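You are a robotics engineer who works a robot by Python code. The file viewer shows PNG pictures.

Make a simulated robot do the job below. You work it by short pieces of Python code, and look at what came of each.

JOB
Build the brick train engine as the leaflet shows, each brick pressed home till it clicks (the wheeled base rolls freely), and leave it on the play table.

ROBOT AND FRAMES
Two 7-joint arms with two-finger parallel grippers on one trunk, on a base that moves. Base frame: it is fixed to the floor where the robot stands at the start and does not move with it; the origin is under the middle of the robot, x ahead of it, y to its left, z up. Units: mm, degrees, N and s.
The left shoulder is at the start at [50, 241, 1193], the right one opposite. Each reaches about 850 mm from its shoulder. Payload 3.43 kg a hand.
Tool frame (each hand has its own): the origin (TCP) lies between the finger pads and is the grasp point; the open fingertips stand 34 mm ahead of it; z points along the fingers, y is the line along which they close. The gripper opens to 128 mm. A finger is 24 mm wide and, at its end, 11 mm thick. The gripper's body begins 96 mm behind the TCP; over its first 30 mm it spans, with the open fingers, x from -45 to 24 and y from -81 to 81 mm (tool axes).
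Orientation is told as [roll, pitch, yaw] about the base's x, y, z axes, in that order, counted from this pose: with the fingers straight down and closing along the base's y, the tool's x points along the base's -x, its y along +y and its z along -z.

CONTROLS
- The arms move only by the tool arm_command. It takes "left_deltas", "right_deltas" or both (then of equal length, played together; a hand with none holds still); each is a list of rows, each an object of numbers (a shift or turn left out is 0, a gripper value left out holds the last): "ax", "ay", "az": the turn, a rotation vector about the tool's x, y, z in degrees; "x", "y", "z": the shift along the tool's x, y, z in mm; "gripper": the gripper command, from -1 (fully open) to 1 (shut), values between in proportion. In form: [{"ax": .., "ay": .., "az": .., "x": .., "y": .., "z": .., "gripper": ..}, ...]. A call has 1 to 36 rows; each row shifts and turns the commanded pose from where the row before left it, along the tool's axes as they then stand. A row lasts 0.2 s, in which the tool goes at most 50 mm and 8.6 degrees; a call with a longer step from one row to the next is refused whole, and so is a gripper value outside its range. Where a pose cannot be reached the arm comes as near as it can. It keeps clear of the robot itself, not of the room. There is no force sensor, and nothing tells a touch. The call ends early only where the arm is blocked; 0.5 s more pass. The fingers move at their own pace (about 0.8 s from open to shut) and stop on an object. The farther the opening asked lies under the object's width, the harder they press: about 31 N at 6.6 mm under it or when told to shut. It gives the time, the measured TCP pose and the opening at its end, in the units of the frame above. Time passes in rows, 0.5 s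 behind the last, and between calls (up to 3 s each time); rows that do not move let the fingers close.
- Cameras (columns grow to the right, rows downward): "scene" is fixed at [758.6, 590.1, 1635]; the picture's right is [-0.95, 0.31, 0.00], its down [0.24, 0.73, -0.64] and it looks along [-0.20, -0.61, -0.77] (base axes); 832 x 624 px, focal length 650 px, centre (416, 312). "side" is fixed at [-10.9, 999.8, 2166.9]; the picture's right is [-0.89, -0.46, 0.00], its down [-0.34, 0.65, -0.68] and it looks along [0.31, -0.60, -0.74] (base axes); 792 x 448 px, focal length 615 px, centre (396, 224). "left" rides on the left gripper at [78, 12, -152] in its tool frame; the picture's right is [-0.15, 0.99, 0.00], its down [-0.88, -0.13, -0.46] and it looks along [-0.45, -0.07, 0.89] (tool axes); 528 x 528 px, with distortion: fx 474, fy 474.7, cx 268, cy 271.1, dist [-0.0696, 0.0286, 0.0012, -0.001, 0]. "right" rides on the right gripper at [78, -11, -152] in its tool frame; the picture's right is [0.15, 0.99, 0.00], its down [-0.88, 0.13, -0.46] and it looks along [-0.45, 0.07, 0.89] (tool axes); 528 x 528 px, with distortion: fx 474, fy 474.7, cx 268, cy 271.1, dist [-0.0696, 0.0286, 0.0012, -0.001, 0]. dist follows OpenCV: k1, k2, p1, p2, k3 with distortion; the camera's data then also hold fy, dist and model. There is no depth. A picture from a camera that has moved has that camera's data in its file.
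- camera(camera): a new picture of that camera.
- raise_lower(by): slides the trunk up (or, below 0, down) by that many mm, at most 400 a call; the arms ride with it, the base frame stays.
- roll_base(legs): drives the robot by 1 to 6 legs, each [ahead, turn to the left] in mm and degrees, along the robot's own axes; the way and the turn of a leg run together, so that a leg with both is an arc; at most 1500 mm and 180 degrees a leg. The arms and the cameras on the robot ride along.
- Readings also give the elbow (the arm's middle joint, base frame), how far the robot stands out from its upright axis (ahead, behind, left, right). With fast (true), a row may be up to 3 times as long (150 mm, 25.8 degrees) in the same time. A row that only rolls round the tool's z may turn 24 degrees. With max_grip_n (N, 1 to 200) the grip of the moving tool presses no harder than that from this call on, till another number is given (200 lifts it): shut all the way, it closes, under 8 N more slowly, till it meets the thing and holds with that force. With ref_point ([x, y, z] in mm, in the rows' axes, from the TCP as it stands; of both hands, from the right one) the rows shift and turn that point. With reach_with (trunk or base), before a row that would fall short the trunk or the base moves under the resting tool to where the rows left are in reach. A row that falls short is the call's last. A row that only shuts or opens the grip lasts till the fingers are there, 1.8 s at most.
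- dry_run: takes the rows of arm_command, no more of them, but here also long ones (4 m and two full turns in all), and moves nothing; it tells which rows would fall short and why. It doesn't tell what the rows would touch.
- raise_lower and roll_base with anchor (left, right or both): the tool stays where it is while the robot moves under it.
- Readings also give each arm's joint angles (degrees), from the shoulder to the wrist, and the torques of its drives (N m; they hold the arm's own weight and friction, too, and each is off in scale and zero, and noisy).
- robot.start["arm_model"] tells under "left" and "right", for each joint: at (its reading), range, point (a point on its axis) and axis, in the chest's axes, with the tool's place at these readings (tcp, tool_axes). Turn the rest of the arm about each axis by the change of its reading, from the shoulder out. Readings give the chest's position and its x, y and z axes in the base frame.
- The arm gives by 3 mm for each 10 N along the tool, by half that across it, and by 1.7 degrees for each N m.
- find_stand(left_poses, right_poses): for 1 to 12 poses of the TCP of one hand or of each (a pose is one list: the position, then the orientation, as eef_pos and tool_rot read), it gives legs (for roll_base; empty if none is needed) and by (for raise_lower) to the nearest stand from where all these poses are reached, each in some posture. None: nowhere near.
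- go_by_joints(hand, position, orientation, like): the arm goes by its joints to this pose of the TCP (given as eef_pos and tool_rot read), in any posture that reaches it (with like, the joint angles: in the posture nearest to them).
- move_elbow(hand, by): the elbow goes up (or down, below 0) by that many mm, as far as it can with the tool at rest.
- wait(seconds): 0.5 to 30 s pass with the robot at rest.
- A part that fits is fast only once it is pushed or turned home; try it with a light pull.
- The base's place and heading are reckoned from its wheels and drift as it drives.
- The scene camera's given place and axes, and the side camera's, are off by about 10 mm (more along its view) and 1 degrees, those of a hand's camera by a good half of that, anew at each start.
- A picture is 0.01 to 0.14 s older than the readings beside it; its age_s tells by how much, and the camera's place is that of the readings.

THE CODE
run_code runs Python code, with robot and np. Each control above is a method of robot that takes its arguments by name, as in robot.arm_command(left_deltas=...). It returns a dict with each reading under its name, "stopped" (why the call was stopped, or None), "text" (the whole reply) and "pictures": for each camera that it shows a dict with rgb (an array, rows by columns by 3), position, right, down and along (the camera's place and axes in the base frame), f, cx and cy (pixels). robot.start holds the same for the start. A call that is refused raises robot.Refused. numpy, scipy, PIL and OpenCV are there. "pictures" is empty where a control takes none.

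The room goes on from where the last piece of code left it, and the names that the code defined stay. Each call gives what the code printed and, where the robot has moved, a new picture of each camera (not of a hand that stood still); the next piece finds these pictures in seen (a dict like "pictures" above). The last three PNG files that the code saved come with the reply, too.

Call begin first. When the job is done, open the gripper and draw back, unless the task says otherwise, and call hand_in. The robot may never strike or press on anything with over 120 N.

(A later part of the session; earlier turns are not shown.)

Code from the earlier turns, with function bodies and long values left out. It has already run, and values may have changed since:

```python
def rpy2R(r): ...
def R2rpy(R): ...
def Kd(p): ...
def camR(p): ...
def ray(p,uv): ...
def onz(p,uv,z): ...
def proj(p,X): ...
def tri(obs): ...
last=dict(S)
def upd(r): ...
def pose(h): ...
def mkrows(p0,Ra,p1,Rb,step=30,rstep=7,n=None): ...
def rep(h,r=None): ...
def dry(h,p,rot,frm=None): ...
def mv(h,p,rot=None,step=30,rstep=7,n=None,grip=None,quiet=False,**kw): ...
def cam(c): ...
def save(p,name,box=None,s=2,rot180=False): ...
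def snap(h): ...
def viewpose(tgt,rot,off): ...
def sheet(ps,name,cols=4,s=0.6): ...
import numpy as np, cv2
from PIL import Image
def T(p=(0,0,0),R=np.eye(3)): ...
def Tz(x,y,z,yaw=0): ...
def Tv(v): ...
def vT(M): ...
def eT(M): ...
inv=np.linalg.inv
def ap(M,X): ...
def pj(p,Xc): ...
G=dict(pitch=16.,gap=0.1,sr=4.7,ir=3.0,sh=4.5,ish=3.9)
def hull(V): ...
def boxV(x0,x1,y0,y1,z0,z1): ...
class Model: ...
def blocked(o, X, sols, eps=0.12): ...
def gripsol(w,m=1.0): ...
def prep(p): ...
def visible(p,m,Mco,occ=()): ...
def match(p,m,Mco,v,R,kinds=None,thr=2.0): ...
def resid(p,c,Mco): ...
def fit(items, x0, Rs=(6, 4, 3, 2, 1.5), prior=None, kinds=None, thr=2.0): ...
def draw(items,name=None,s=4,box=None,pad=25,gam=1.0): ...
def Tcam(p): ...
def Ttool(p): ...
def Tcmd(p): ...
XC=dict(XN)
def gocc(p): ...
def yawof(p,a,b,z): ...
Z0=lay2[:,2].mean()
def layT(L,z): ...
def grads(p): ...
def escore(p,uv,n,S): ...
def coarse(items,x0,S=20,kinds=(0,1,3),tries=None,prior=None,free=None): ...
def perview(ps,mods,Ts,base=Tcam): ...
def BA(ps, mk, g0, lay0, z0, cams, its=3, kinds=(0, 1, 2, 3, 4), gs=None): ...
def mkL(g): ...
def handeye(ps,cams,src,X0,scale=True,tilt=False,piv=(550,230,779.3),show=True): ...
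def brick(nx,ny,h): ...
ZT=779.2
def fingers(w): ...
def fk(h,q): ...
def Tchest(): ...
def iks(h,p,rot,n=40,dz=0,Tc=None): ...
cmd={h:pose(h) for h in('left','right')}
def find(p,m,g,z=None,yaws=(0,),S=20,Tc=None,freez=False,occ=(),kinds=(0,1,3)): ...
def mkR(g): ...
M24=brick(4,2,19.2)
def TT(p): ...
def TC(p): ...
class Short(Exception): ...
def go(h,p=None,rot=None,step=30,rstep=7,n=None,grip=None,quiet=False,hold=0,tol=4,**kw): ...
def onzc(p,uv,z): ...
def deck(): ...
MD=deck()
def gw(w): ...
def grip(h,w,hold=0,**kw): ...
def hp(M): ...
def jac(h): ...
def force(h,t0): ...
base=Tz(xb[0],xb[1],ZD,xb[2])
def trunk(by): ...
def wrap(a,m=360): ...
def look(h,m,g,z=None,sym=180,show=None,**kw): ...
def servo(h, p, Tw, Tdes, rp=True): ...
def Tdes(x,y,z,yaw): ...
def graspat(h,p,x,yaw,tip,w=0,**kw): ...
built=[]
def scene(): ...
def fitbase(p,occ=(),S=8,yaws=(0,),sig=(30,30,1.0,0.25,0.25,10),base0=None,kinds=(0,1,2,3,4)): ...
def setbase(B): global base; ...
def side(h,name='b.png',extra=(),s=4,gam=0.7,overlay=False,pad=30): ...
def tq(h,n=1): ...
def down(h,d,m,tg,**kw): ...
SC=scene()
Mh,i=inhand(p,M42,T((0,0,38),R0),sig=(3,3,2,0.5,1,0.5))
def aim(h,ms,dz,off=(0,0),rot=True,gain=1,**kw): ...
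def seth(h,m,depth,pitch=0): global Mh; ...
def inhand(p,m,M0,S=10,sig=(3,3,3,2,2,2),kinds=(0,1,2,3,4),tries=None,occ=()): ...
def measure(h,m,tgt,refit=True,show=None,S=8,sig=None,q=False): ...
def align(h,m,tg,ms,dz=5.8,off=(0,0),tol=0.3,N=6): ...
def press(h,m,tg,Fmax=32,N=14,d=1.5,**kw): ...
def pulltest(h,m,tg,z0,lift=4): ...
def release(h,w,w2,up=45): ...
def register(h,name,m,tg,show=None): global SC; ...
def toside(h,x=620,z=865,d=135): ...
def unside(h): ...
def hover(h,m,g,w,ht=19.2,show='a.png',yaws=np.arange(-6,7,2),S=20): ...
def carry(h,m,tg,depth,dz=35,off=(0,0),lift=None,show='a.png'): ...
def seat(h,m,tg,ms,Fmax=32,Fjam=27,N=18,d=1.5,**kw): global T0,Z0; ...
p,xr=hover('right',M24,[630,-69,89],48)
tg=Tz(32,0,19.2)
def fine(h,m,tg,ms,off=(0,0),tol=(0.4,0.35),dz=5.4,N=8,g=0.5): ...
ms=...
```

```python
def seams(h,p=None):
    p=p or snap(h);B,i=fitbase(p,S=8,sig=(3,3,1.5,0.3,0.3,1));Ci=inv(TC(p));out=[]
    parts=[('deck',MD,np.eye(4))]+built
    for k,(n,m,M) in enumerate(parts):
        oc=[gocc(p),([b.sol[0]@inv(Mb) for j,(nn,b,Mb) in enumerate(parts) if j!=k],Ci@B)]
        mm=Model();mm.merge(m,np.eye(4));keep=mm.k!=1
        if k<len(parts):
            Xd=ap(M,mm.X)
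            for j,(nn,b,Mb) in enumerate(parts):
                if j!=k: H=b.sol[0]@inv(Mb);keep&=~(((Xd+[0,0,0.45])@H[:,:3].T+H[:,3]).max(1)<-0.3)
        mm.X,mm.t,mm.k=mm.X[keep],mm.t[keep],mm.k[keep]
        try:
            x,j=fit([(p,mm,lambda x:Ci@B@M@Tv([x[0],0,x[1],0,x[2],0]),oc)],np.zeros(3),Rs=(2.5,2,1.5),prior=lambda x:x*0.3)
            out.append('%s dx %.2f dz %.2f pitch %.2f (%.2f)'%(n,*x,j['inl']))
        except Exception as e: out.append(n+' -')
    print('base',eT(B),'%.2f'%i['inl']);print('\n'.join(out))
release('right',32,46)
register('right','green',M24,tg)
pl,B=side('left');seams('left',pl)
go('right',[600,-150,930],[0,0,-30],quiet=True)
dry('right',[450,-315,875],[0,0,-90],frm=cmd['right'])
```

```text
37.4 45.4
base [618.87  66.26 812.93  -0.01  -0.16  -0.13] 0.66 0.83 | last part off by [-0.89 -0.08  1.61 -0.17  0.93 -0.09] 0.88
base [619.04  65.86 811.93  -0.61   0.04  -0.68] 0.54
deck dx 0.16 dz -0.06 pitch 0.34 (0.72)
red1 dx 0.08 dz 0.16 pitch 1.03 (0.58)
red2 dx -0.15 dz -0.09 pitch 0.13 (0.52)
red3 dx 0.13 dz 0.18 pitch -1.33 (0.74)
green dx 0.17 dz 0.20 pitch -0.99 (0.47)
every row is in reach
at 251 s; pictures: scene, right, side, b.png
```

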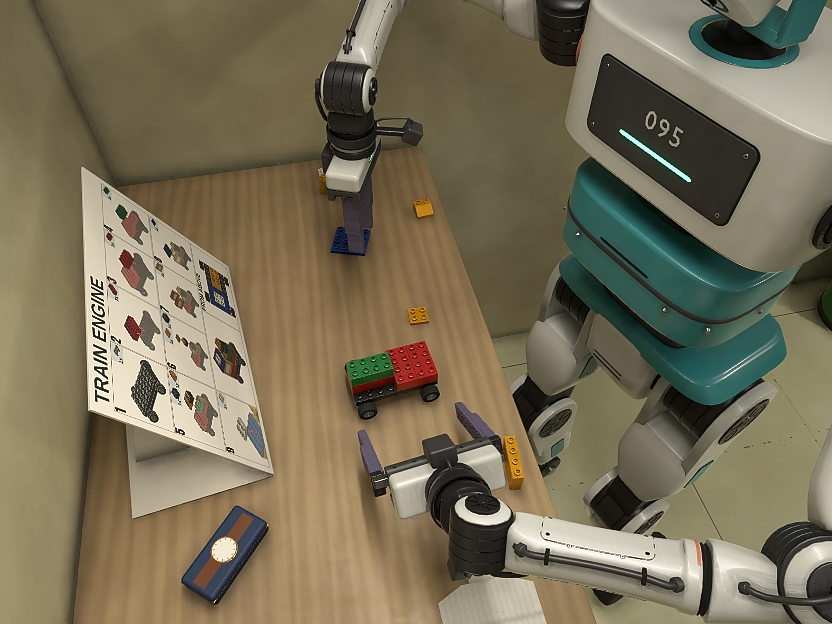

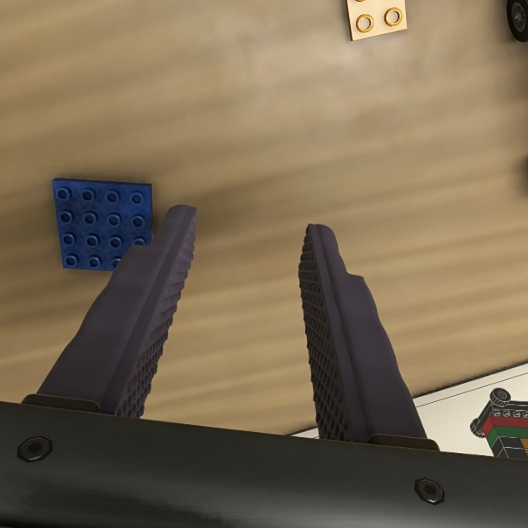

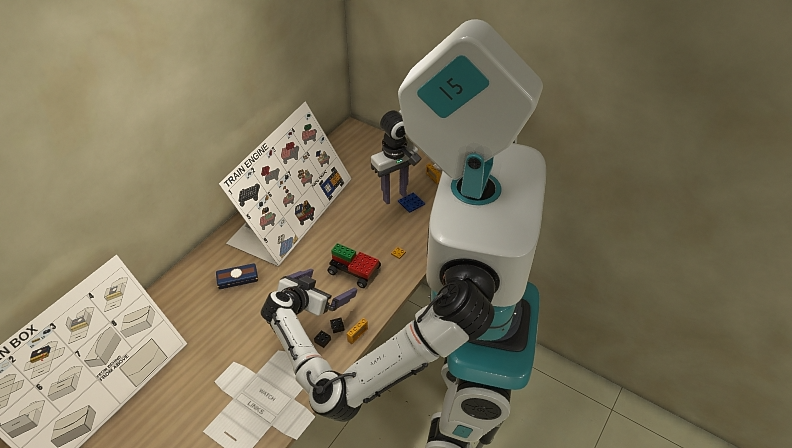

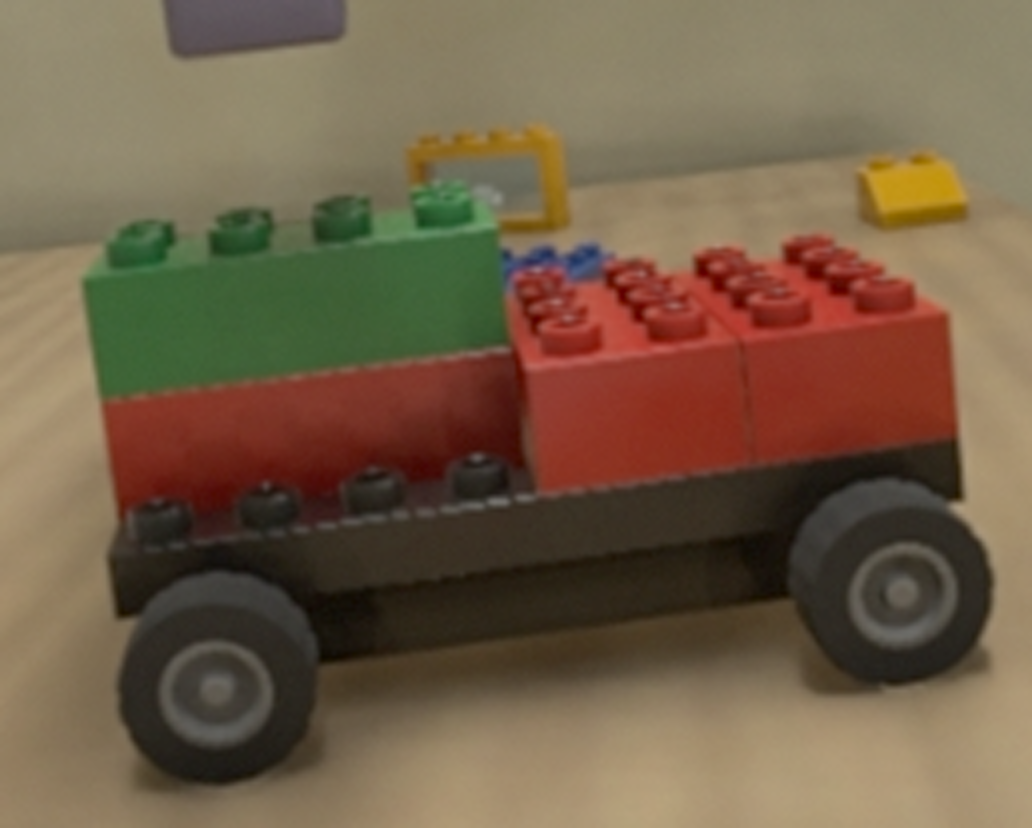

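```python
B,i=fitbase(pl,S=8,sig=(10,10,5,2,2,3));print(eT(B),i['inl'],i['s'])
im=draw([(pl,SC,inv(TC(pl))@B,[gocc(pl)])],None,s=6,pad=8);Image.fromarray(im[::-1,::-1].copy()).save('b.png')
go('right',[520,-280,910],[0,0,-70],grip=gw(70),quiet=True)
go('right',[450,-305,875],[0,0,-90],hold=1);print(last['right_joint angles'])
ps=snap('right');save(ps,'a.png',box=(150,110,370,330),s=5)
```

```text
[619.06  65.67 811.96  -0.81   0.04  -0.61] 0.5500420521446594 0.4773037123899731
right cmd [ 450. -305.  875.] [  0.   0. -90.] -> meas [ 451.2 -302.4  877.8] [0.0, -0.1, -90.4] w 70.4 elb [217.5, -399.0, 1276.6] 
[71.5, 126.9, -109.5, 136.7, 71.2, -58.8, 118.1]
at 254 s; pictures: scene, right, side, b.png, a.png
```

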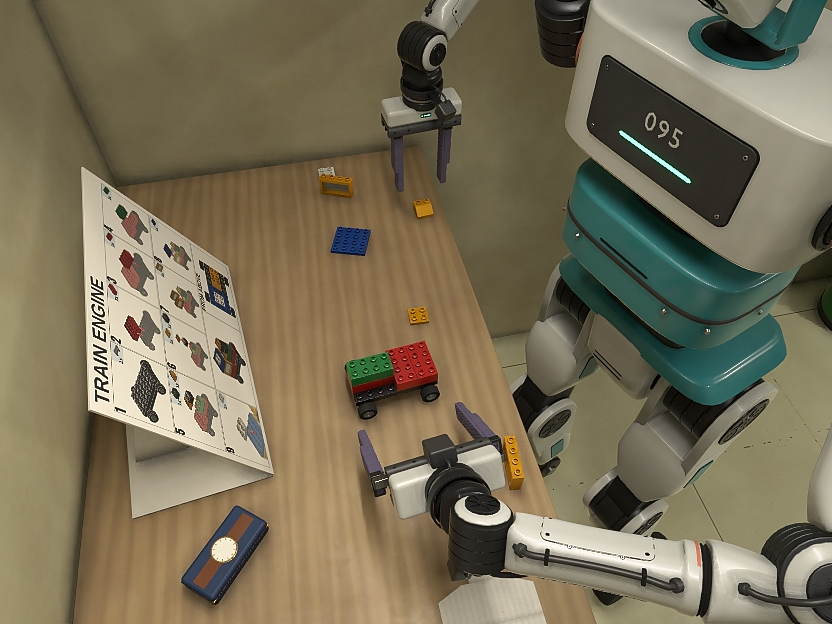

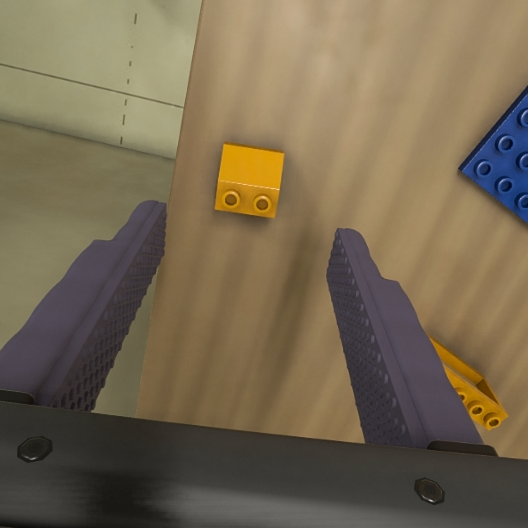

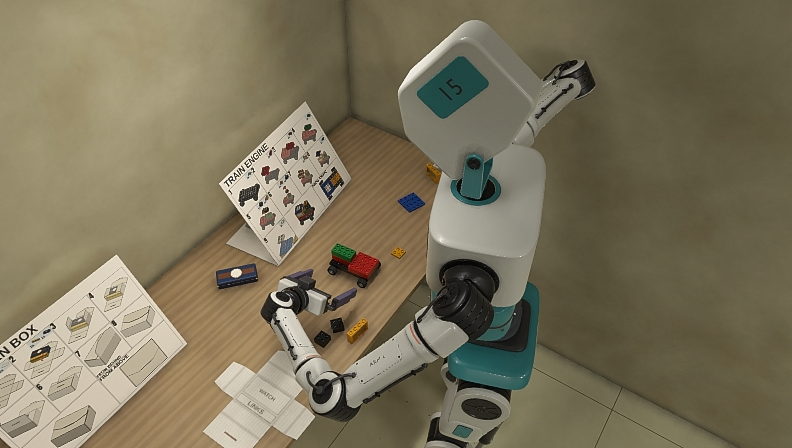

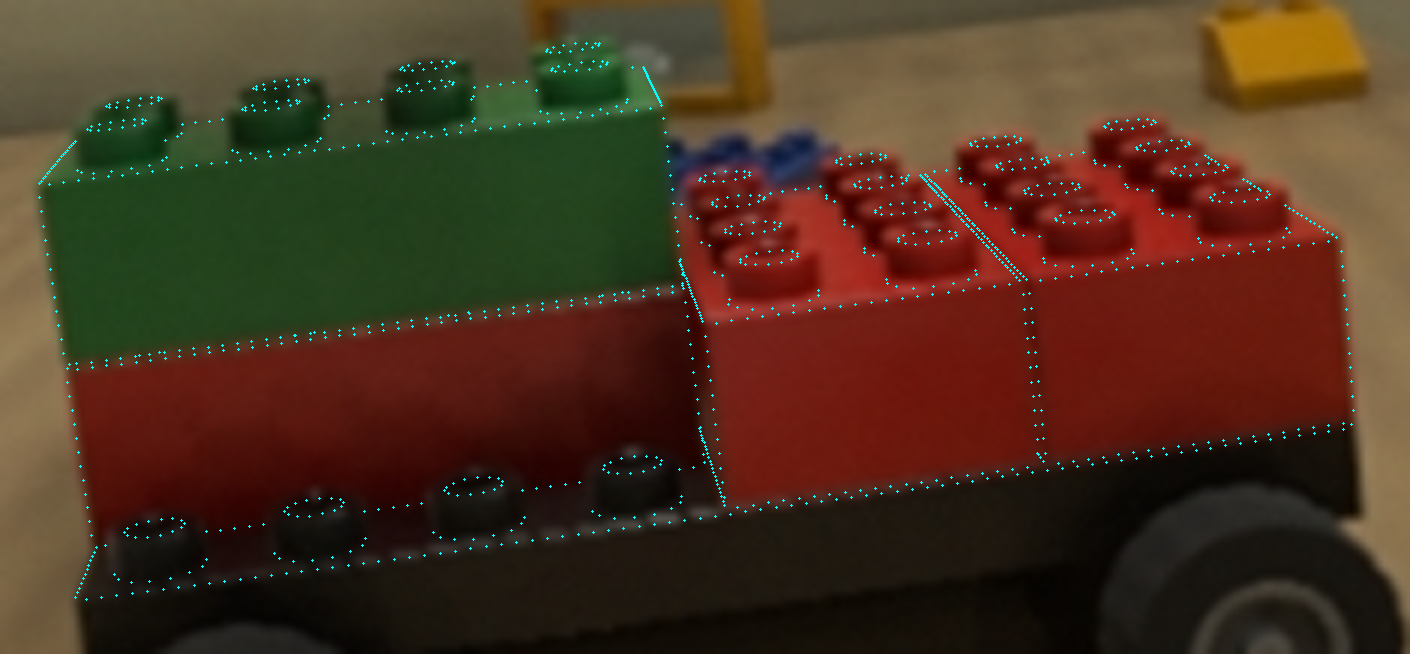

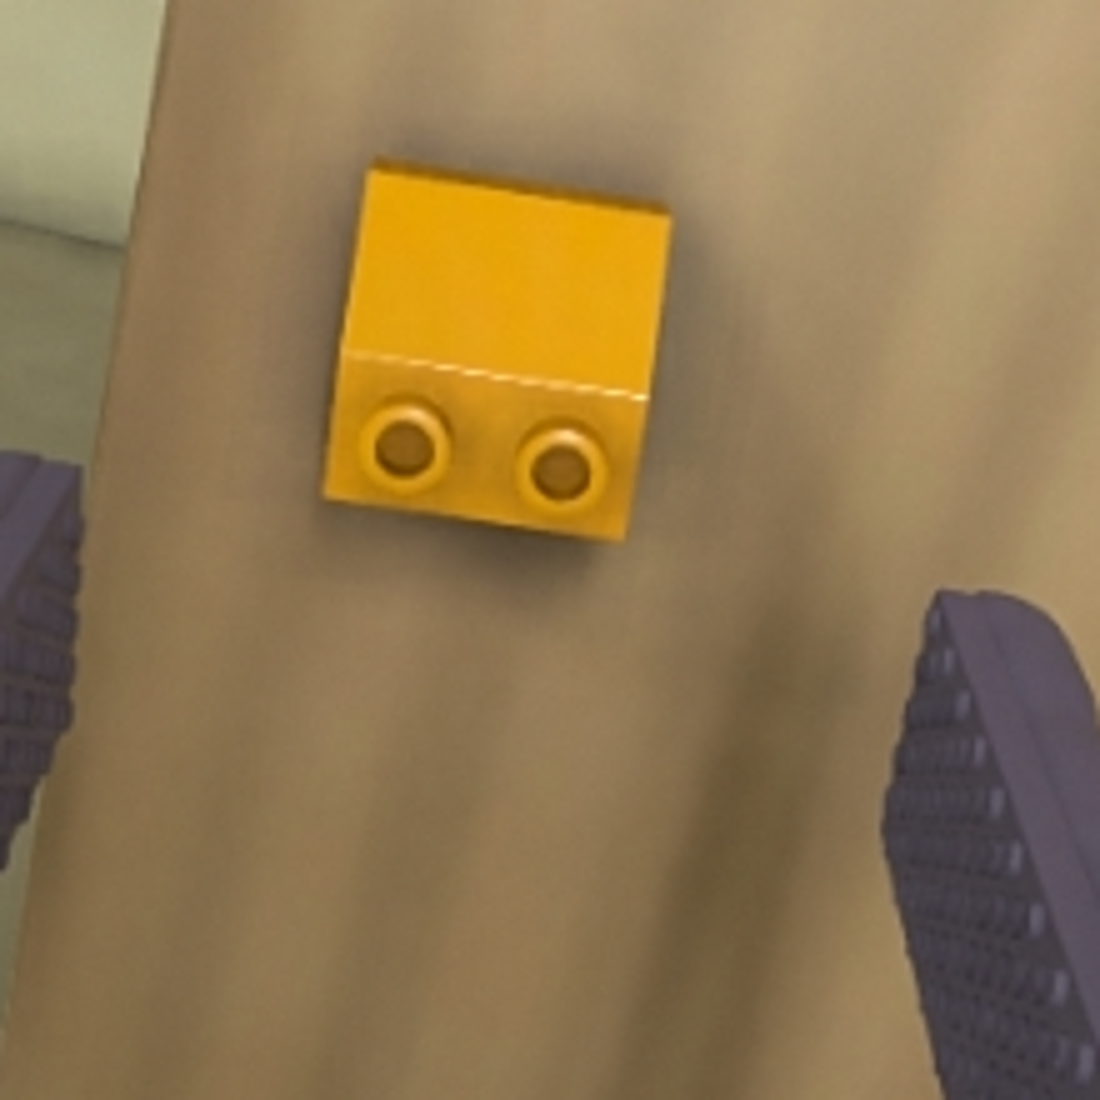

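```python
def slope(lip=5.2,xr=0.0):
    m=Model();a=16-G['gap'];h=18.9
    for y in(-a,a):
        m.line((xr,y,h),(a,y,h),0);m.line((-a,y,lip),(xr,y,h),0);m.line((-a,y,.3),(a,y,.3),1)
        m.line((a,y,.3),(a,y,h),2);m.line((-a,y,.3),(-a,y,lip),2)
        m.stud(8,np.sign(y)*8,h)
    m.line((a,-a,h),(a,a,h),0);m.line((xr,-a,h),(xr,a,h),2);m.line((-a,-a,lip),(-a,a,lip),0);m.line((-a,-a,.3),(-a,a,.3),1);m.line((a,-a,.3),(a,a,.3),1)
    m.sol.insert(0,hull(np.array([(x,y,z) for y in(-a,a) for x,z in[(-a,.3),(a,.3),(a,h),(xr,h),(-a,lip)]])))
    return m
g=onzc(ps,(248,186),ZT+19)
for lip in (3.4,4.5,5.5,6.4):
    MS=slope(lip);x,i=find(ps,MS,[g[0],g[1],-90],yaws=np.arange(-6,7,2),freez=True,S=10);print(lip,x,i['s'],i['inl'],i['med'])
MS=slope(5.5)
go('right',*servo('right',ps,None,Tdes(x[0],x[1],ZT+67,x[2])),step=12,hold=1,quiet=True,grip=gw(48))
p,xr,i=look('right',MS,x,freez=True,S=8);draw([(p,MS,inv(TC(p))@Tz(xr[0],xr[1],xr[3],xr[2]),[gocc(p)])],'a.png',s=8,pad=10)
for lip in (3.4,4.5,5.5,6.4):
    x,i=find(p,slope(lip),xr[:3],freez=True,S=5);print(lip,x,i['s'],i['inl'],i['med'])
```

```text
3.4 [ 447.27 -292.67  -90.5   779.24] 0.8319874661894481 0.7867647058823529 0.2402273719217965
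4.5 [ 447.28 -292.74  -90.51  779.07] 0.8331944978191308 0.9338235294117647 0.24614021851426754
5.5 [ 447.3  -292.52  -90.6   779.62] 0.8333407660303979 0.9850746268656716 0.18673000090471964
6.4 [ 447.3  -292.23  -90.61  780.3 ] 0.8329308860019318 0.9328358208955224 0.12150262789177563
right cmd [ 446.6  -293.77  843.12] [ -0.01   0.11 -90.21] -> meas [ 448.  -291.9  846.6] [-0.1, -0.1, -90.4] w 48.7 elb [242.9, -409.2, 1265.6] 
seen [ 446.88 -292.64  -90.6   781.38] score 0.85 inl 0.83
3.4 [ 446.87 -292.46  -90.61  781.73] 0.8407348943804953 0.9117647058823529 0.1627367527147804
4.5 [ 446.87 -292.33  -90.63  781.94] 0.8472035999330486 0.8823529411764706 0.14540689195371514
5.5 [ 446.87 -292.64  -90.61  781.37] 0.8527388749221001 0.8283582089552238 0.16874338747204967
6.4 [ 446.87 -292.62  -90.61  781.39] 0.8511769028338787 0.9701492537313433 0.1184329226240268
at 255 s; pictures: scene, right, side, a.png
```

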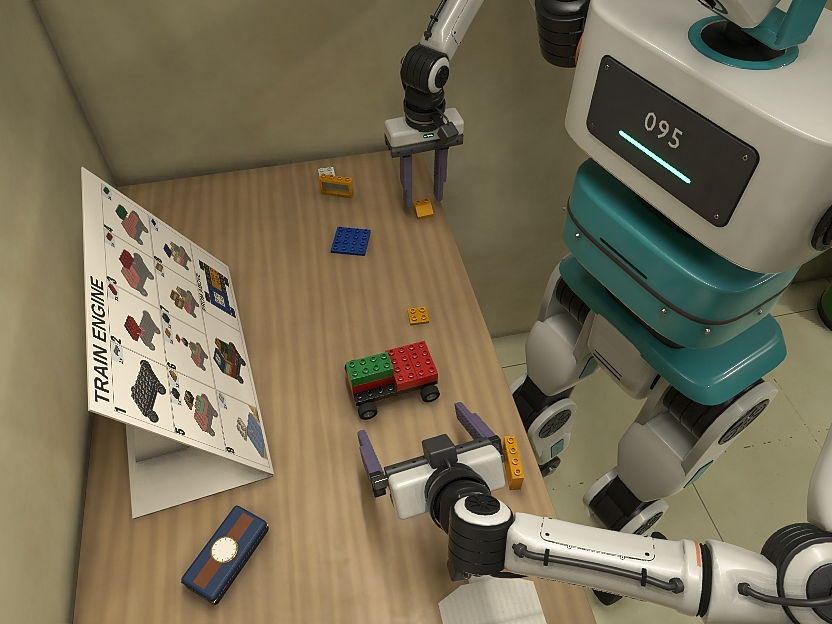

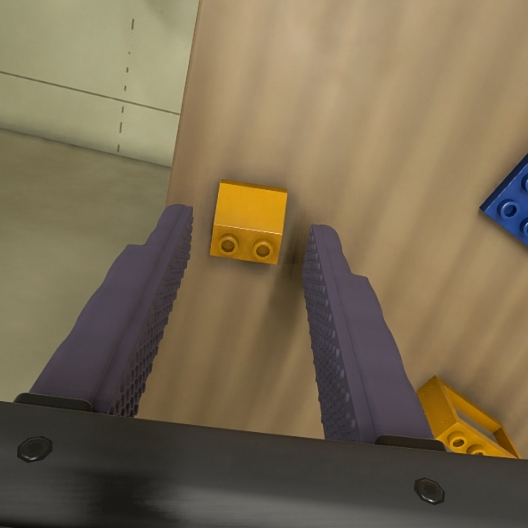

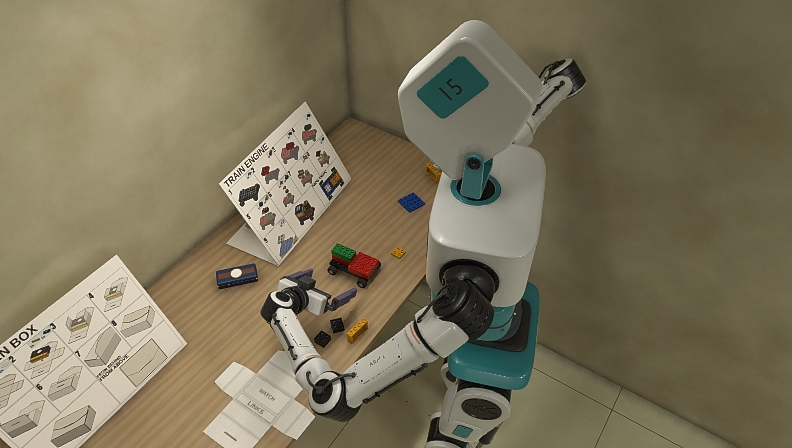

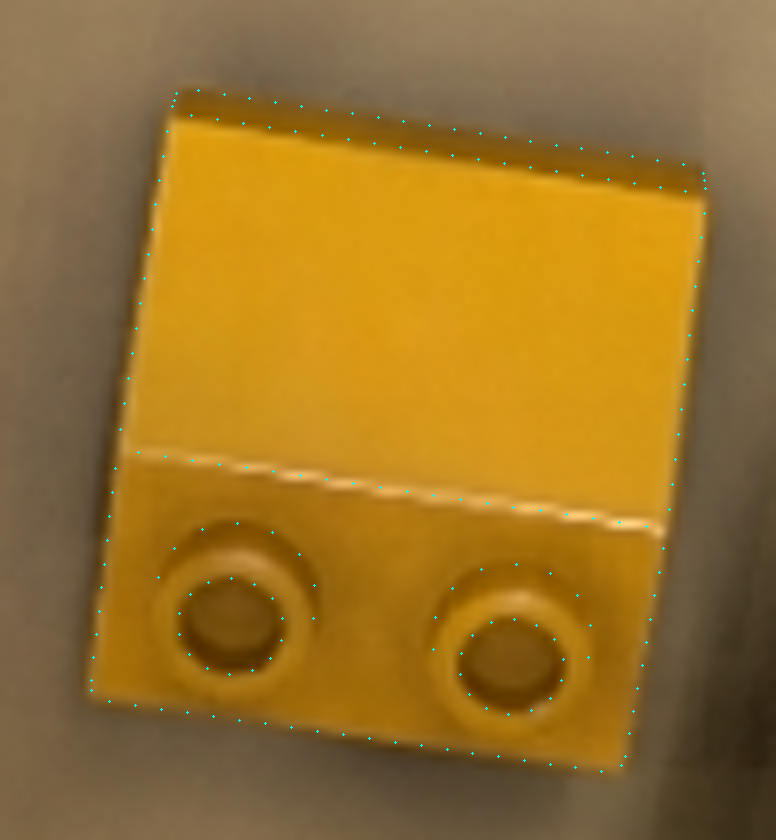

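```python
MS=slope(6.5);xr[3]=780.2
graspat('right',p,xr,xr[2],4)
go('right',cmd['right'][0]+[0,0,15],step=8,quiet=True)
go('right',[470,-285,870],step=20,quiet=True)
go('right',[580,-170,900],[0,0,-30],quiet=True)
tg=Tz(16,0,38.4)
ms=carry('right',MS,tg,38.5,dz=22)
aim('right',ms,12);ms=measure('right',MS,tg)
ms=align('right',MS,tg,ms,dz=6.0,off=(-0.1,0),tol=0.4,N=2)
ms=fine('right',MS,tg,ms,off=(-0.2,0))
pl,B=side('left')
```

```text
right cmd [ 445.26 -293.14  814.9 ] [  0.03   0.28 -90.4 ] -> meas [ 446.2 -290.9  817.3] [0.0, -0.1, -90.4] w 48.7 elb [261.5, -418.0, 1249.9] 
width 30.4
right cmd [ 580.  -170.   910.5] [  0.   0. -30.] -> meas [ 583.4 -167.6  912.6] [-0.5, 0.0, -30.2] w 30.4 elb [410.7, -405.8, 1217.5] 
in hand [  1.01  -0.4  -37.16   0.     0.12  -0.07] 0.79 0.92
right cmd [634.87  66.22 910.5 ] [ 0.    0.   -0.13] -> meas [638.   68.8 909.3] [0.1, 0.0, -0.3] w 30.4 elb [594.5, -227.8, 1187.7] 
in hand [  0.61  -0.42 -36.19  -0.     0.12  -0.02] 0.72 0.85
width 30.4
err [ 3.91  1.14 23.37  0.14  0.51 -0.22] | hand [  0.55  -0.42 -36.12   0.24] 0.87 | base [619.11  66.51 811.19  -0.23  -0.13] 0.66 0.81
err [ 0.72 -0.73 13.03 -0.56  0.61 -0.28] | hand [  0.52  -0.44 -35.99   0.22] 0.86 | base [619.31  66.18 812.11  -0.72  -0.15] 0.71 0.86
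err [-0.14  0.01  5.7   0.07  0.36  0.07] | hand [  0.5   -0.44 -36.02   0.23] 0.90 | base [619.13  66.63 811.8   -1.04  -0.13] 0.73 0.81
at 266 s; pictures: scene, right, side, a.png, b.png
```

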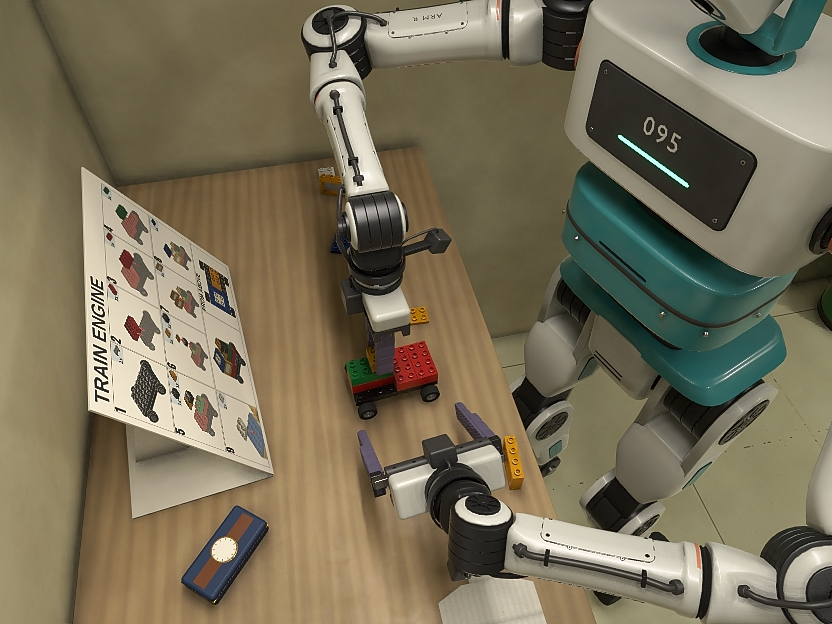

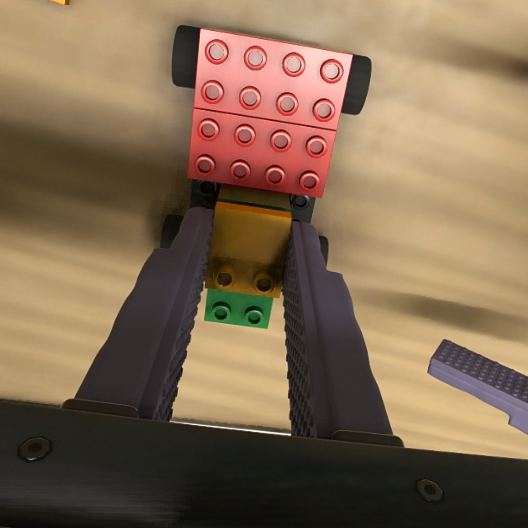

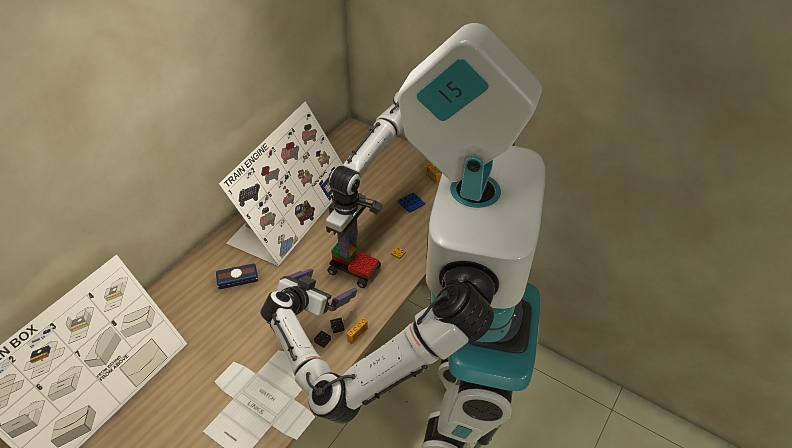

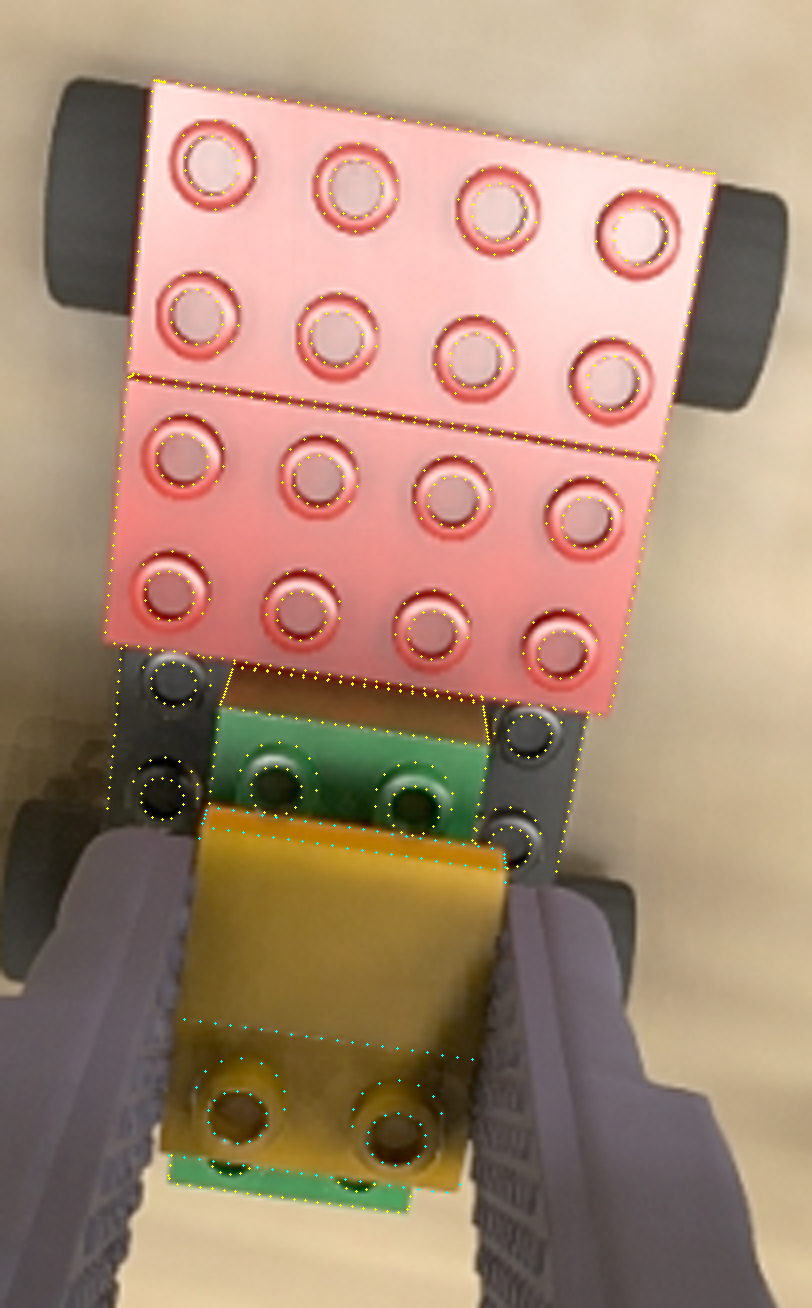

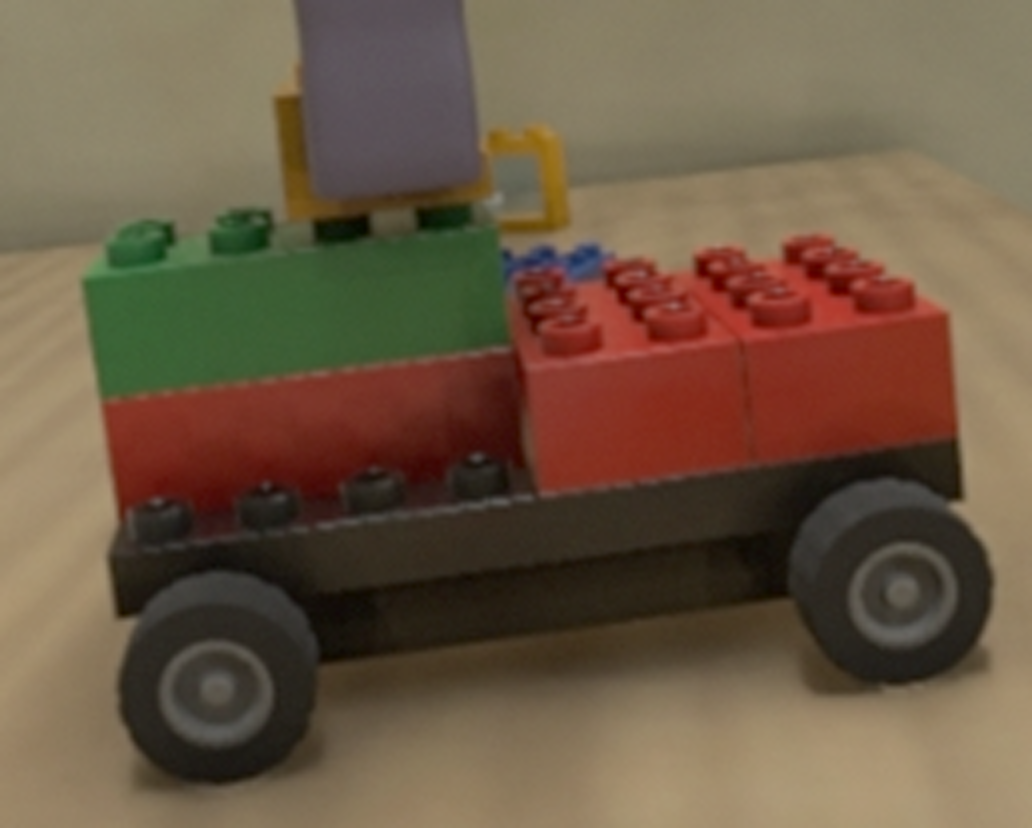

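```python
def rect(p,B,y,xr=(-70,70),zr=(-14,66),s=10,lines=None,gam=0.7):
    xs=np.arange(xr[0],xr[1],1/s)+0.5/s;zs=np.arange(zr[1],zr[0],-1/s)-0.5/s
    X,Z=np.meshgrid(xs,zs);Pw=np.c_[X.ravel(),np.full(X.size,y),Z.ravel()]
    uv=pj(p,ap(inv(TC(p))@B,Pw)).reshape(X.shape+(2,)).astype(np.float32)
    im=cv2.remap(p['rgb'],uv[...,0],uv[...,1],cv2.INTER_CUBIC);im=(255*(im/255.)**gam).astype(np.uint8)
    for z in (lines if lines is not None else [0,19.2,38.4,57.6,64,70.4,76.8,83.2]):
        r_=int(round((zr[1]-z)*s-0.5))
        if 0<=r_<len(zs): im[r_,::12]=(0,255,255);im[r_,1::12]=(0,255,255)
    for x in (-64,-32,0,32,64):
        c_=int(round((x-xr[0])*s-0.5))
        if 0<=c_<len(xs): im[::12,c_]=(0,255,255);im[1::12,c_]=(0,255,255)
    return im
B,i=fitbase(pl,S=8,sig=(10,10,5,1,1,2),kinds=(0,1,2));print(eT(B),i['inl'])
Image.fromarray(rect(pl,B,15.8,xr=(-10,70),s=14)).save('a.png')
print(eT(TT(ms['p'])),R2rpy(cmd['right'][1]))
for kinds in [(0,1,2),(3,),(0,1,2,3),(4,)]:
    B,i=fitbase(ms['p'],occ=[(MS.sol,inv(XC['right'])@Mh)],kinds=kinds);print(kinds,eT(B),i['inl'])
```

```text
[618.47  65.73 811.62  -1.21   0.18  -0.49] 0.5900621118012422
[ 633.11   67.07  892.19  179.97    0.91 -180.  ] [ 0.29 -1.    0.31]
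(0, 1, 2) [619.13  66.62 811.8    0.05  -1.01  -0.07] 0.7708737864077669
(3,) [618.1   66.62 813.29  -0.02  -0.01  -0.08] 0.8535714285714285
(0, 1, 2, 3) [619.12  66.63 811.81  -0.07  -1.01  -0.15] 0.7911949685534592
(4,) [618.42  66.37 812.77  -0.05   0.01  -0.05] 0.9352941176470588
at 266 s; pictures: a.png
```

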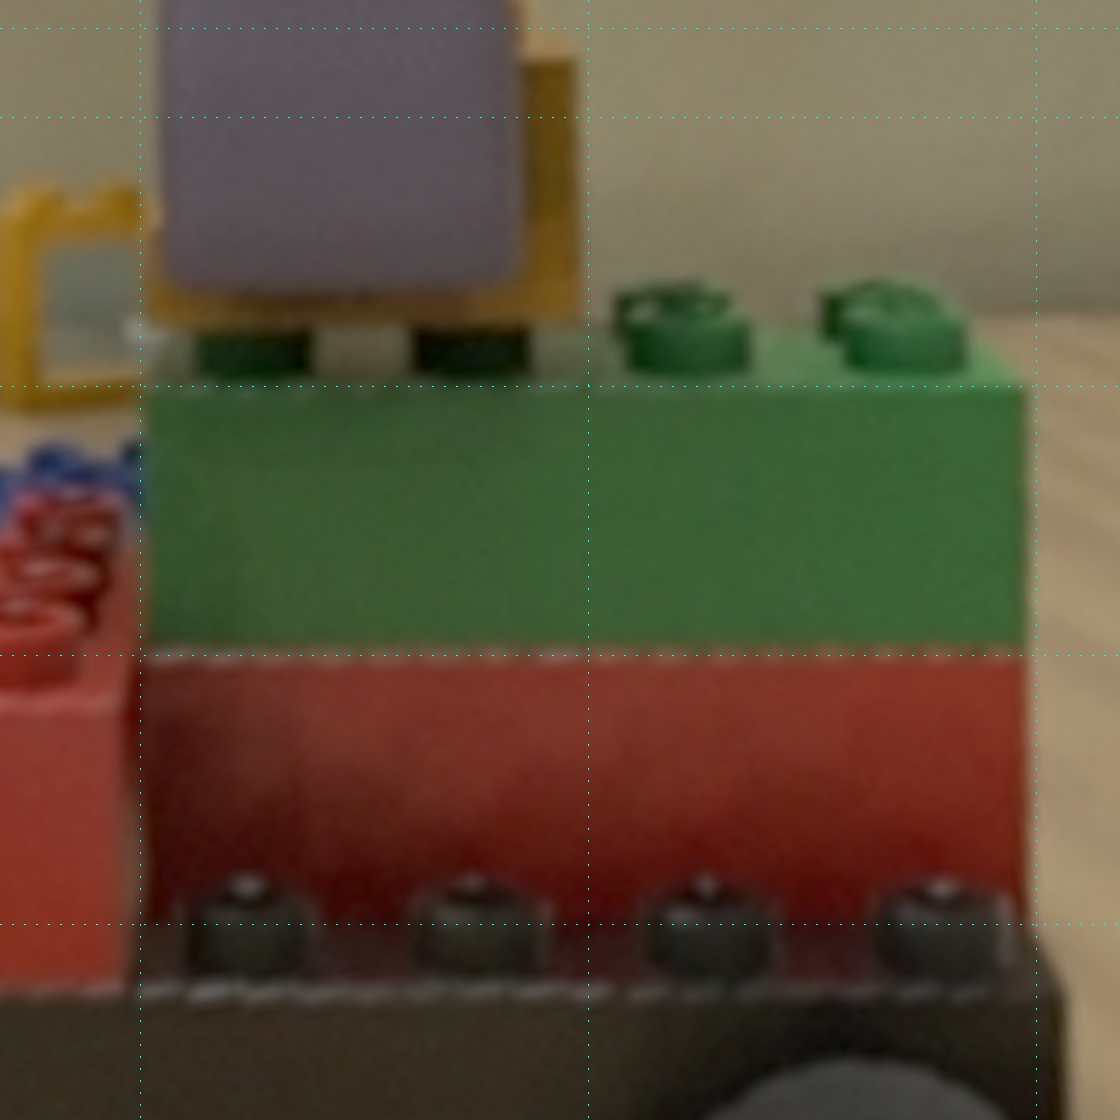

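```python
def fitbase(p,occ=(),S=8,yaws=(0,),sig=(30,30,0.6,0.04,0.04,10),base0=None,kinds=(0,1,2,3,4)):
    Ci=inv(TC(p));b0=base if base0 is None else base0
    its=[(p,SC,lambda x:Ci@b0@Tv(x),[gocc(p)]+list(occ))];pr=lambda x:x/np.array(sig)*0.6
    x,s=coarse(its,np.zeros(6),S=S,prior=pr,free=[0,1],tries=[np.array([0,0,0,0,0,a]) for a in yaws])
    x,i=fit(its,x,Rs=(4,3,2,1.5,1.5),prior=pr,kinds=list(kinds));i['s']=s
    return b0@Tv(x),i
def sidem(h,m,tg,name='b.png',y=None,occ=True,zr=None,xr=None,hh=None):
    # held part against the build, from the other hand's side camera
    p=snap(h);o='left' if h=='right' else 'right';Ci=inv(TC(p))
    Tt=T(*pose(o));oc=[(gripsol(last[o+'_width']),Ci@Tt)] if occ else []
    B,i=fitbase(p,occ=oc+([(m.sol,Ci@Tt@Mh)] if m else []),S=8,sig=(5,5,3,0.4,0.4,1),kinds=(0,1,2))
    s=1 if h=='left' else -1
    if y is None: y=tg[1,3]+s*np.abs(m.X[:,1]).max()
    c=tg[:3,3]
    Image.fromarray(rect(p,B,y,xr=xr or (c[0]-45,c[0]+45),zr=zr or (c[2]-25,c[2]+35),s=12)).save(name);return p,B
go('right',cmd['right'][0]+[0,0,2.5],hold=1,quiet=True)
ms=measure('right',MS,tg);aim('right',ms,7.5);ms=measure('right',MS,tg)
ms=align('right',MS,tg,ms,dz=6.5,off=(-0.3,0),tol=0.4,N=2)
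ms=fine('right',MS,tg,ms,off=(-0.3,0),dz=6.0)
pl,B=sidem('left',MS,tg)
```

```text
err [-0.75 -0.16  7.54  0.03 -0.7   0.03] | hand [  0.45  -0.44 -35.91   0.22] 0.89 | base [619.08  66.86 812.56  -0.02  -0.09] 0.72 0.80
err [-0.13 -0.35  7.74  0.24 -0.19  0.05] | hand [  0.51  -0.43 -36.01   0.23] 0.89 | base [619.12  66.82 811.68  -0.05  -0.11] 0.74 0.77
err [-0.71 -0.22  6.82  0.19 -0.27  0.01] | hand [  0.49  -0.44 -35.98   0.22] 0.88 | base [619.61  66.66 811.82  -0.05  -0.06] 0.73 0.77
err [ 0.47  0.53  6.73  0.15 -0.18  0.06] | hand [  0.51  -0.43 -36.     0.22] 0.91 | base [618.52  67.09 812.08  -0.06  -0.12] 0.71 0.78
err [ 0.42  0.52  6.77  0.21 -0.25  0.06] | hand [  0.52  -0.44 -36.01   0.23] 0.89 | base [618.57  67.14 812.05  -0.06  -0.12] 0.73 0.75
err [-0.43  0.77  5.77  0.2  -0.29  0.05] | hand [  0.49  -0.45 -35.96   0.23] 0.85 | base [619.24  66.99 812.32  -0.05  -0.12] 0.73 0.78
err [-0.78 -0.06  5.64  0.19 -0.25  0.07] | hand [  0.55  -0.42 -36.13   0.23] 0.87 | base [618.55  66.55 812.16  -0.06  -0.13] 0.72 0.79
err [-0.75 -0.14  5.56  0.14 -0.24  0.04] | hand [  0.56  -0.43 -36.14   0.23] 0.87 | base [618.6   66.57 812.22  -0.05  -0.11] 0.73 0.78
err [-0.04 -0.4   6.69  0.22 -0.18  0.08] | hand [  0.5   -0.44 -35.99   0.23] 0.87 | base [619.41  67.03 811.78  -0.05  -0.14] 0.74 0.78
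err [ 0.29 -0.55  5.77  0.18 -0.25  0.02] | hand [  0.52  -0.43 -36.02   0.22] 0.86 | base [618.28  66.91 811.65  -0.05  -0.07] 0.72 0.77
err [ 0.15 -0.44  5.57  0.18 -0.25  0.05] | hand [  0.55  -0.42 -36.08   0.22] 0.88 | base [618.28  66.88 811.68  -0.06  -0.08] 0.74 0.77
at 272 s; pictures: scene, side, b.png
```

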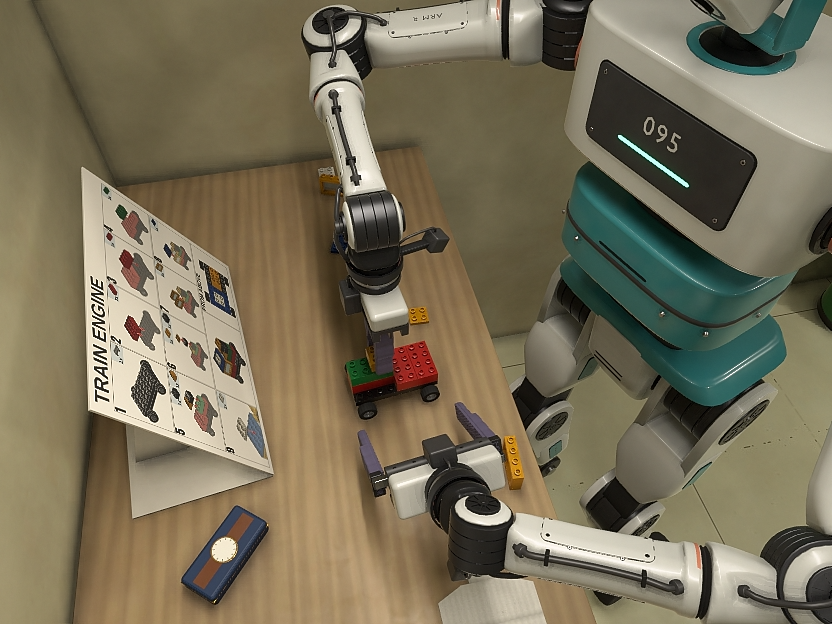

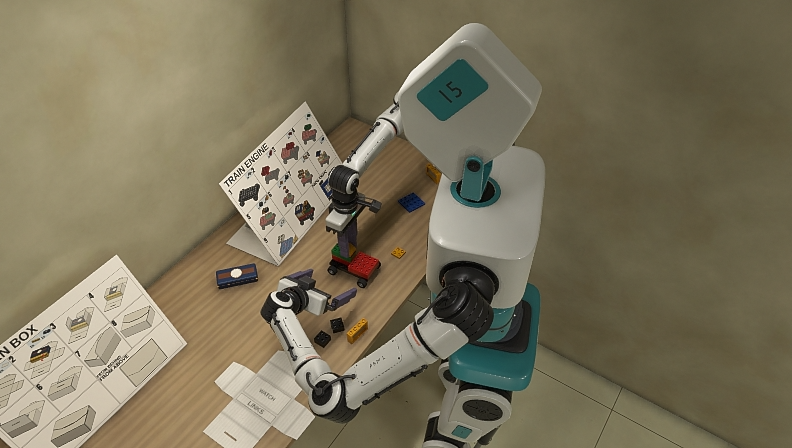

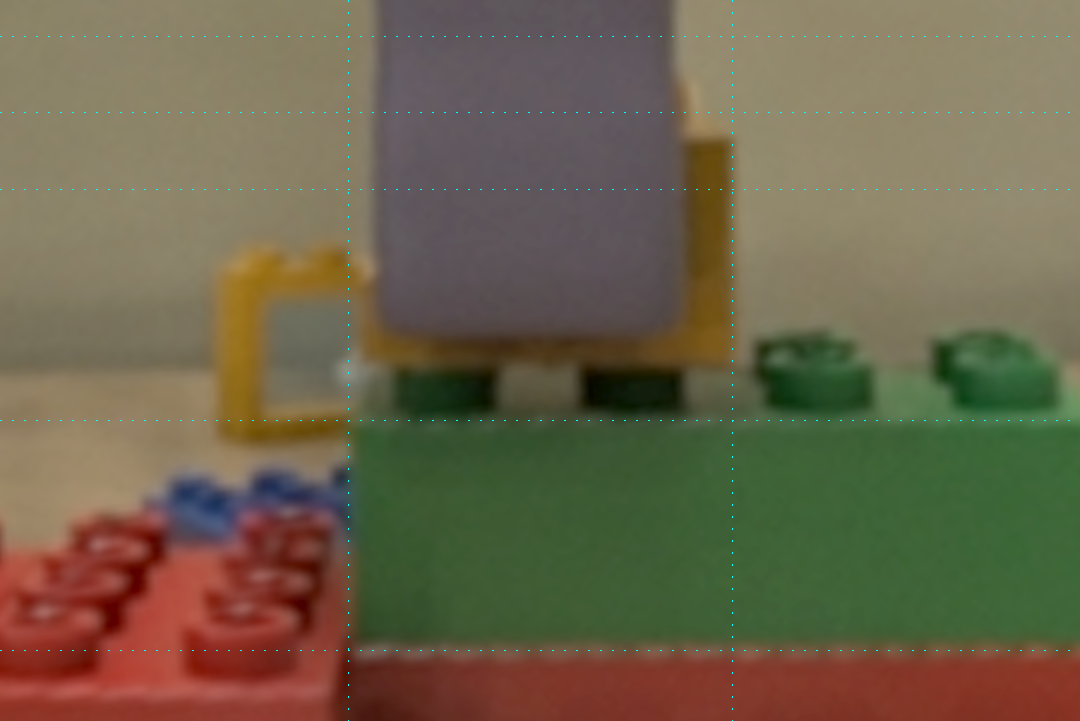

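```python
go('right',cmd['right'][0]+[-0.4,0.3,0.7],hold=1,quiet=True);ms=measure('right',MS,tg)
ms=fine('right',MS,tg,ms,off=(-0.5,0),dz=6.0,N=6)
ms=seat('right',MS,tg,ms,Fmax=28,Fjam=22,N=16)
pl,B=sidem('left',MS,tg)
```

```text
right cmd [629.87  66.16 893.26] [ 0.27 -0.3   0.28] -> meas [633.9  67.6 891.9] [0.2, -0.5, 0.0] w 30.4 elb [593.8, -230.3, 1177.4] 
err [-0.73  0.93  6.69  0.22 -0.18  0.07] | hand [  0.46  -0.44 -35.93   0.23] 0.89 | base [619.27  67.02 811.63  -0.05  -0.1 ] 0.74 0.79
err [-0.79 -0.01  5.67  0.21 -0.23  0.04] | hand [  0.53  -0.43 -36.08   0.24] 0.88 | base [618.71  66.02 811.12  -0.05  -0.06] 0.73 0.77
cmd z 891.3 F [-0.23 -0.84  0.38] err [-0.51 -0.02  4.78  0.23 -0.22  0.08] | hand [  0.56  -0.43 -36.15   0.24] 0.89 | base [619.32  66.87 812.13  -0.06  -0.12] 0.74 0.77
cmd z 889.8 F [-0.28 -1.58  3.81] err [-0.51  0.02  4.41  0.17 -0.26  0.07] | hand [  0.56  -0.43 -36.16   0.23] 0.92 | base [619.51  66.77 812.13  -0.06  -0.12] 0.73 0.77
cmd z 888.3 F [-0.41 -1.29  5.48] err [-0.52 -0.02  4.12 -0.09  0.28  0.06] | hand [  0.55  -0.43 -36.11   0.23] 0.93 | base [619.74  66.89 811.05  -0.07  -0.16] 0.74 0.80
cmd z 886.8 F [ 0.03 -2.31  8.39] err [-0.53 -0.01  3.92 -0.11  0.21  0.02] | hand [  0.55  -0.43 -36.1    0.23] 0.90 | base [619.6   66.91 811.06  -0.07  -0.15] 0.74 0.79
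cmd z 885.3 F [-0.35 -1.93  7.82] err [-0.48  0.    2.33 -0.11  0.22  0.07] | hand [  0.6   -0.42 -36.15   0.2 ] 0.93 | base [620.78  66.99 811.91  -0.07  -0.14] 0.74 0.79
cmd z 883.8 F [ 0.06 -1.95  8.08] err [-0.57  0.03  1.49 -0.16  0.15  0.05] | hand [  0.5   -0.43 -35.98   0.23] 0.90 | base [620.75  66.58 811.86  -0.08  -0.16] 0.74 0.80
cmd z 882.3 F [ 0.41 -0.53  9.89] err [-0.56  0.02  1.45 -0.15  0.14  0.06] | hand [  0.52  -0.42 -36.     0.23] 0.87 | base [620.51  66.61 811.9   -0.08  -0.18] 0.72 0.80
cmd z 880.8 F [-0.67 -1.32 14.95] err [-0.59  0.01  1.49 -0.1   0.13  0.08] | hand [  0.49  -0.43 -35.95   0.22] 0.90 | base [619.3   66.46 811.83  -0.08  -0.18] 0.71 0.80
cmd z 879.3 F [-0.01 -2.26 17.3 ] err [-0.58  0.02  1.45 -0.1   0.12  0.07] | hand [  0.51  -0.43 -35.99   0.22] 0.90 | base [619.57  66.42 811.84  -0.08  -0.17] 0.74 0.79
cmd z 877.8 F [ 0.03 -5.36 22.44] err [-0.58  0.01  1.45 -0.13  0.11  0.04] | hand [  0.5   -0.46 -35.98   0.22] 0.90 | base [619.35  66.45 811.85  -0.08  -0.16] 0.73 0.79
cmd z 876.3 F [ 0.17 -3.86 24.  ] err [-0.59  0.01  1.46 -0.11  0.1   0.05] | hand [  0.51  -0.45 -35.97   0.22] 0.88 | base [619.04  66.46 811.82  -0.07  -0.16] 0.73 0.81
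cmd z 874.8 F [ 0.03 -4.7  28.67] err [-0.62  0.02  1.47 -0.11  0.04  0.05] | hand [  0.49  -0.46 -35.93   0.22] 0.90 | base [619.66  66.49 811.86  -0.08  -0.15] 0.74 0.80
at 280 s; pictures: scene, right, side, b.png
```

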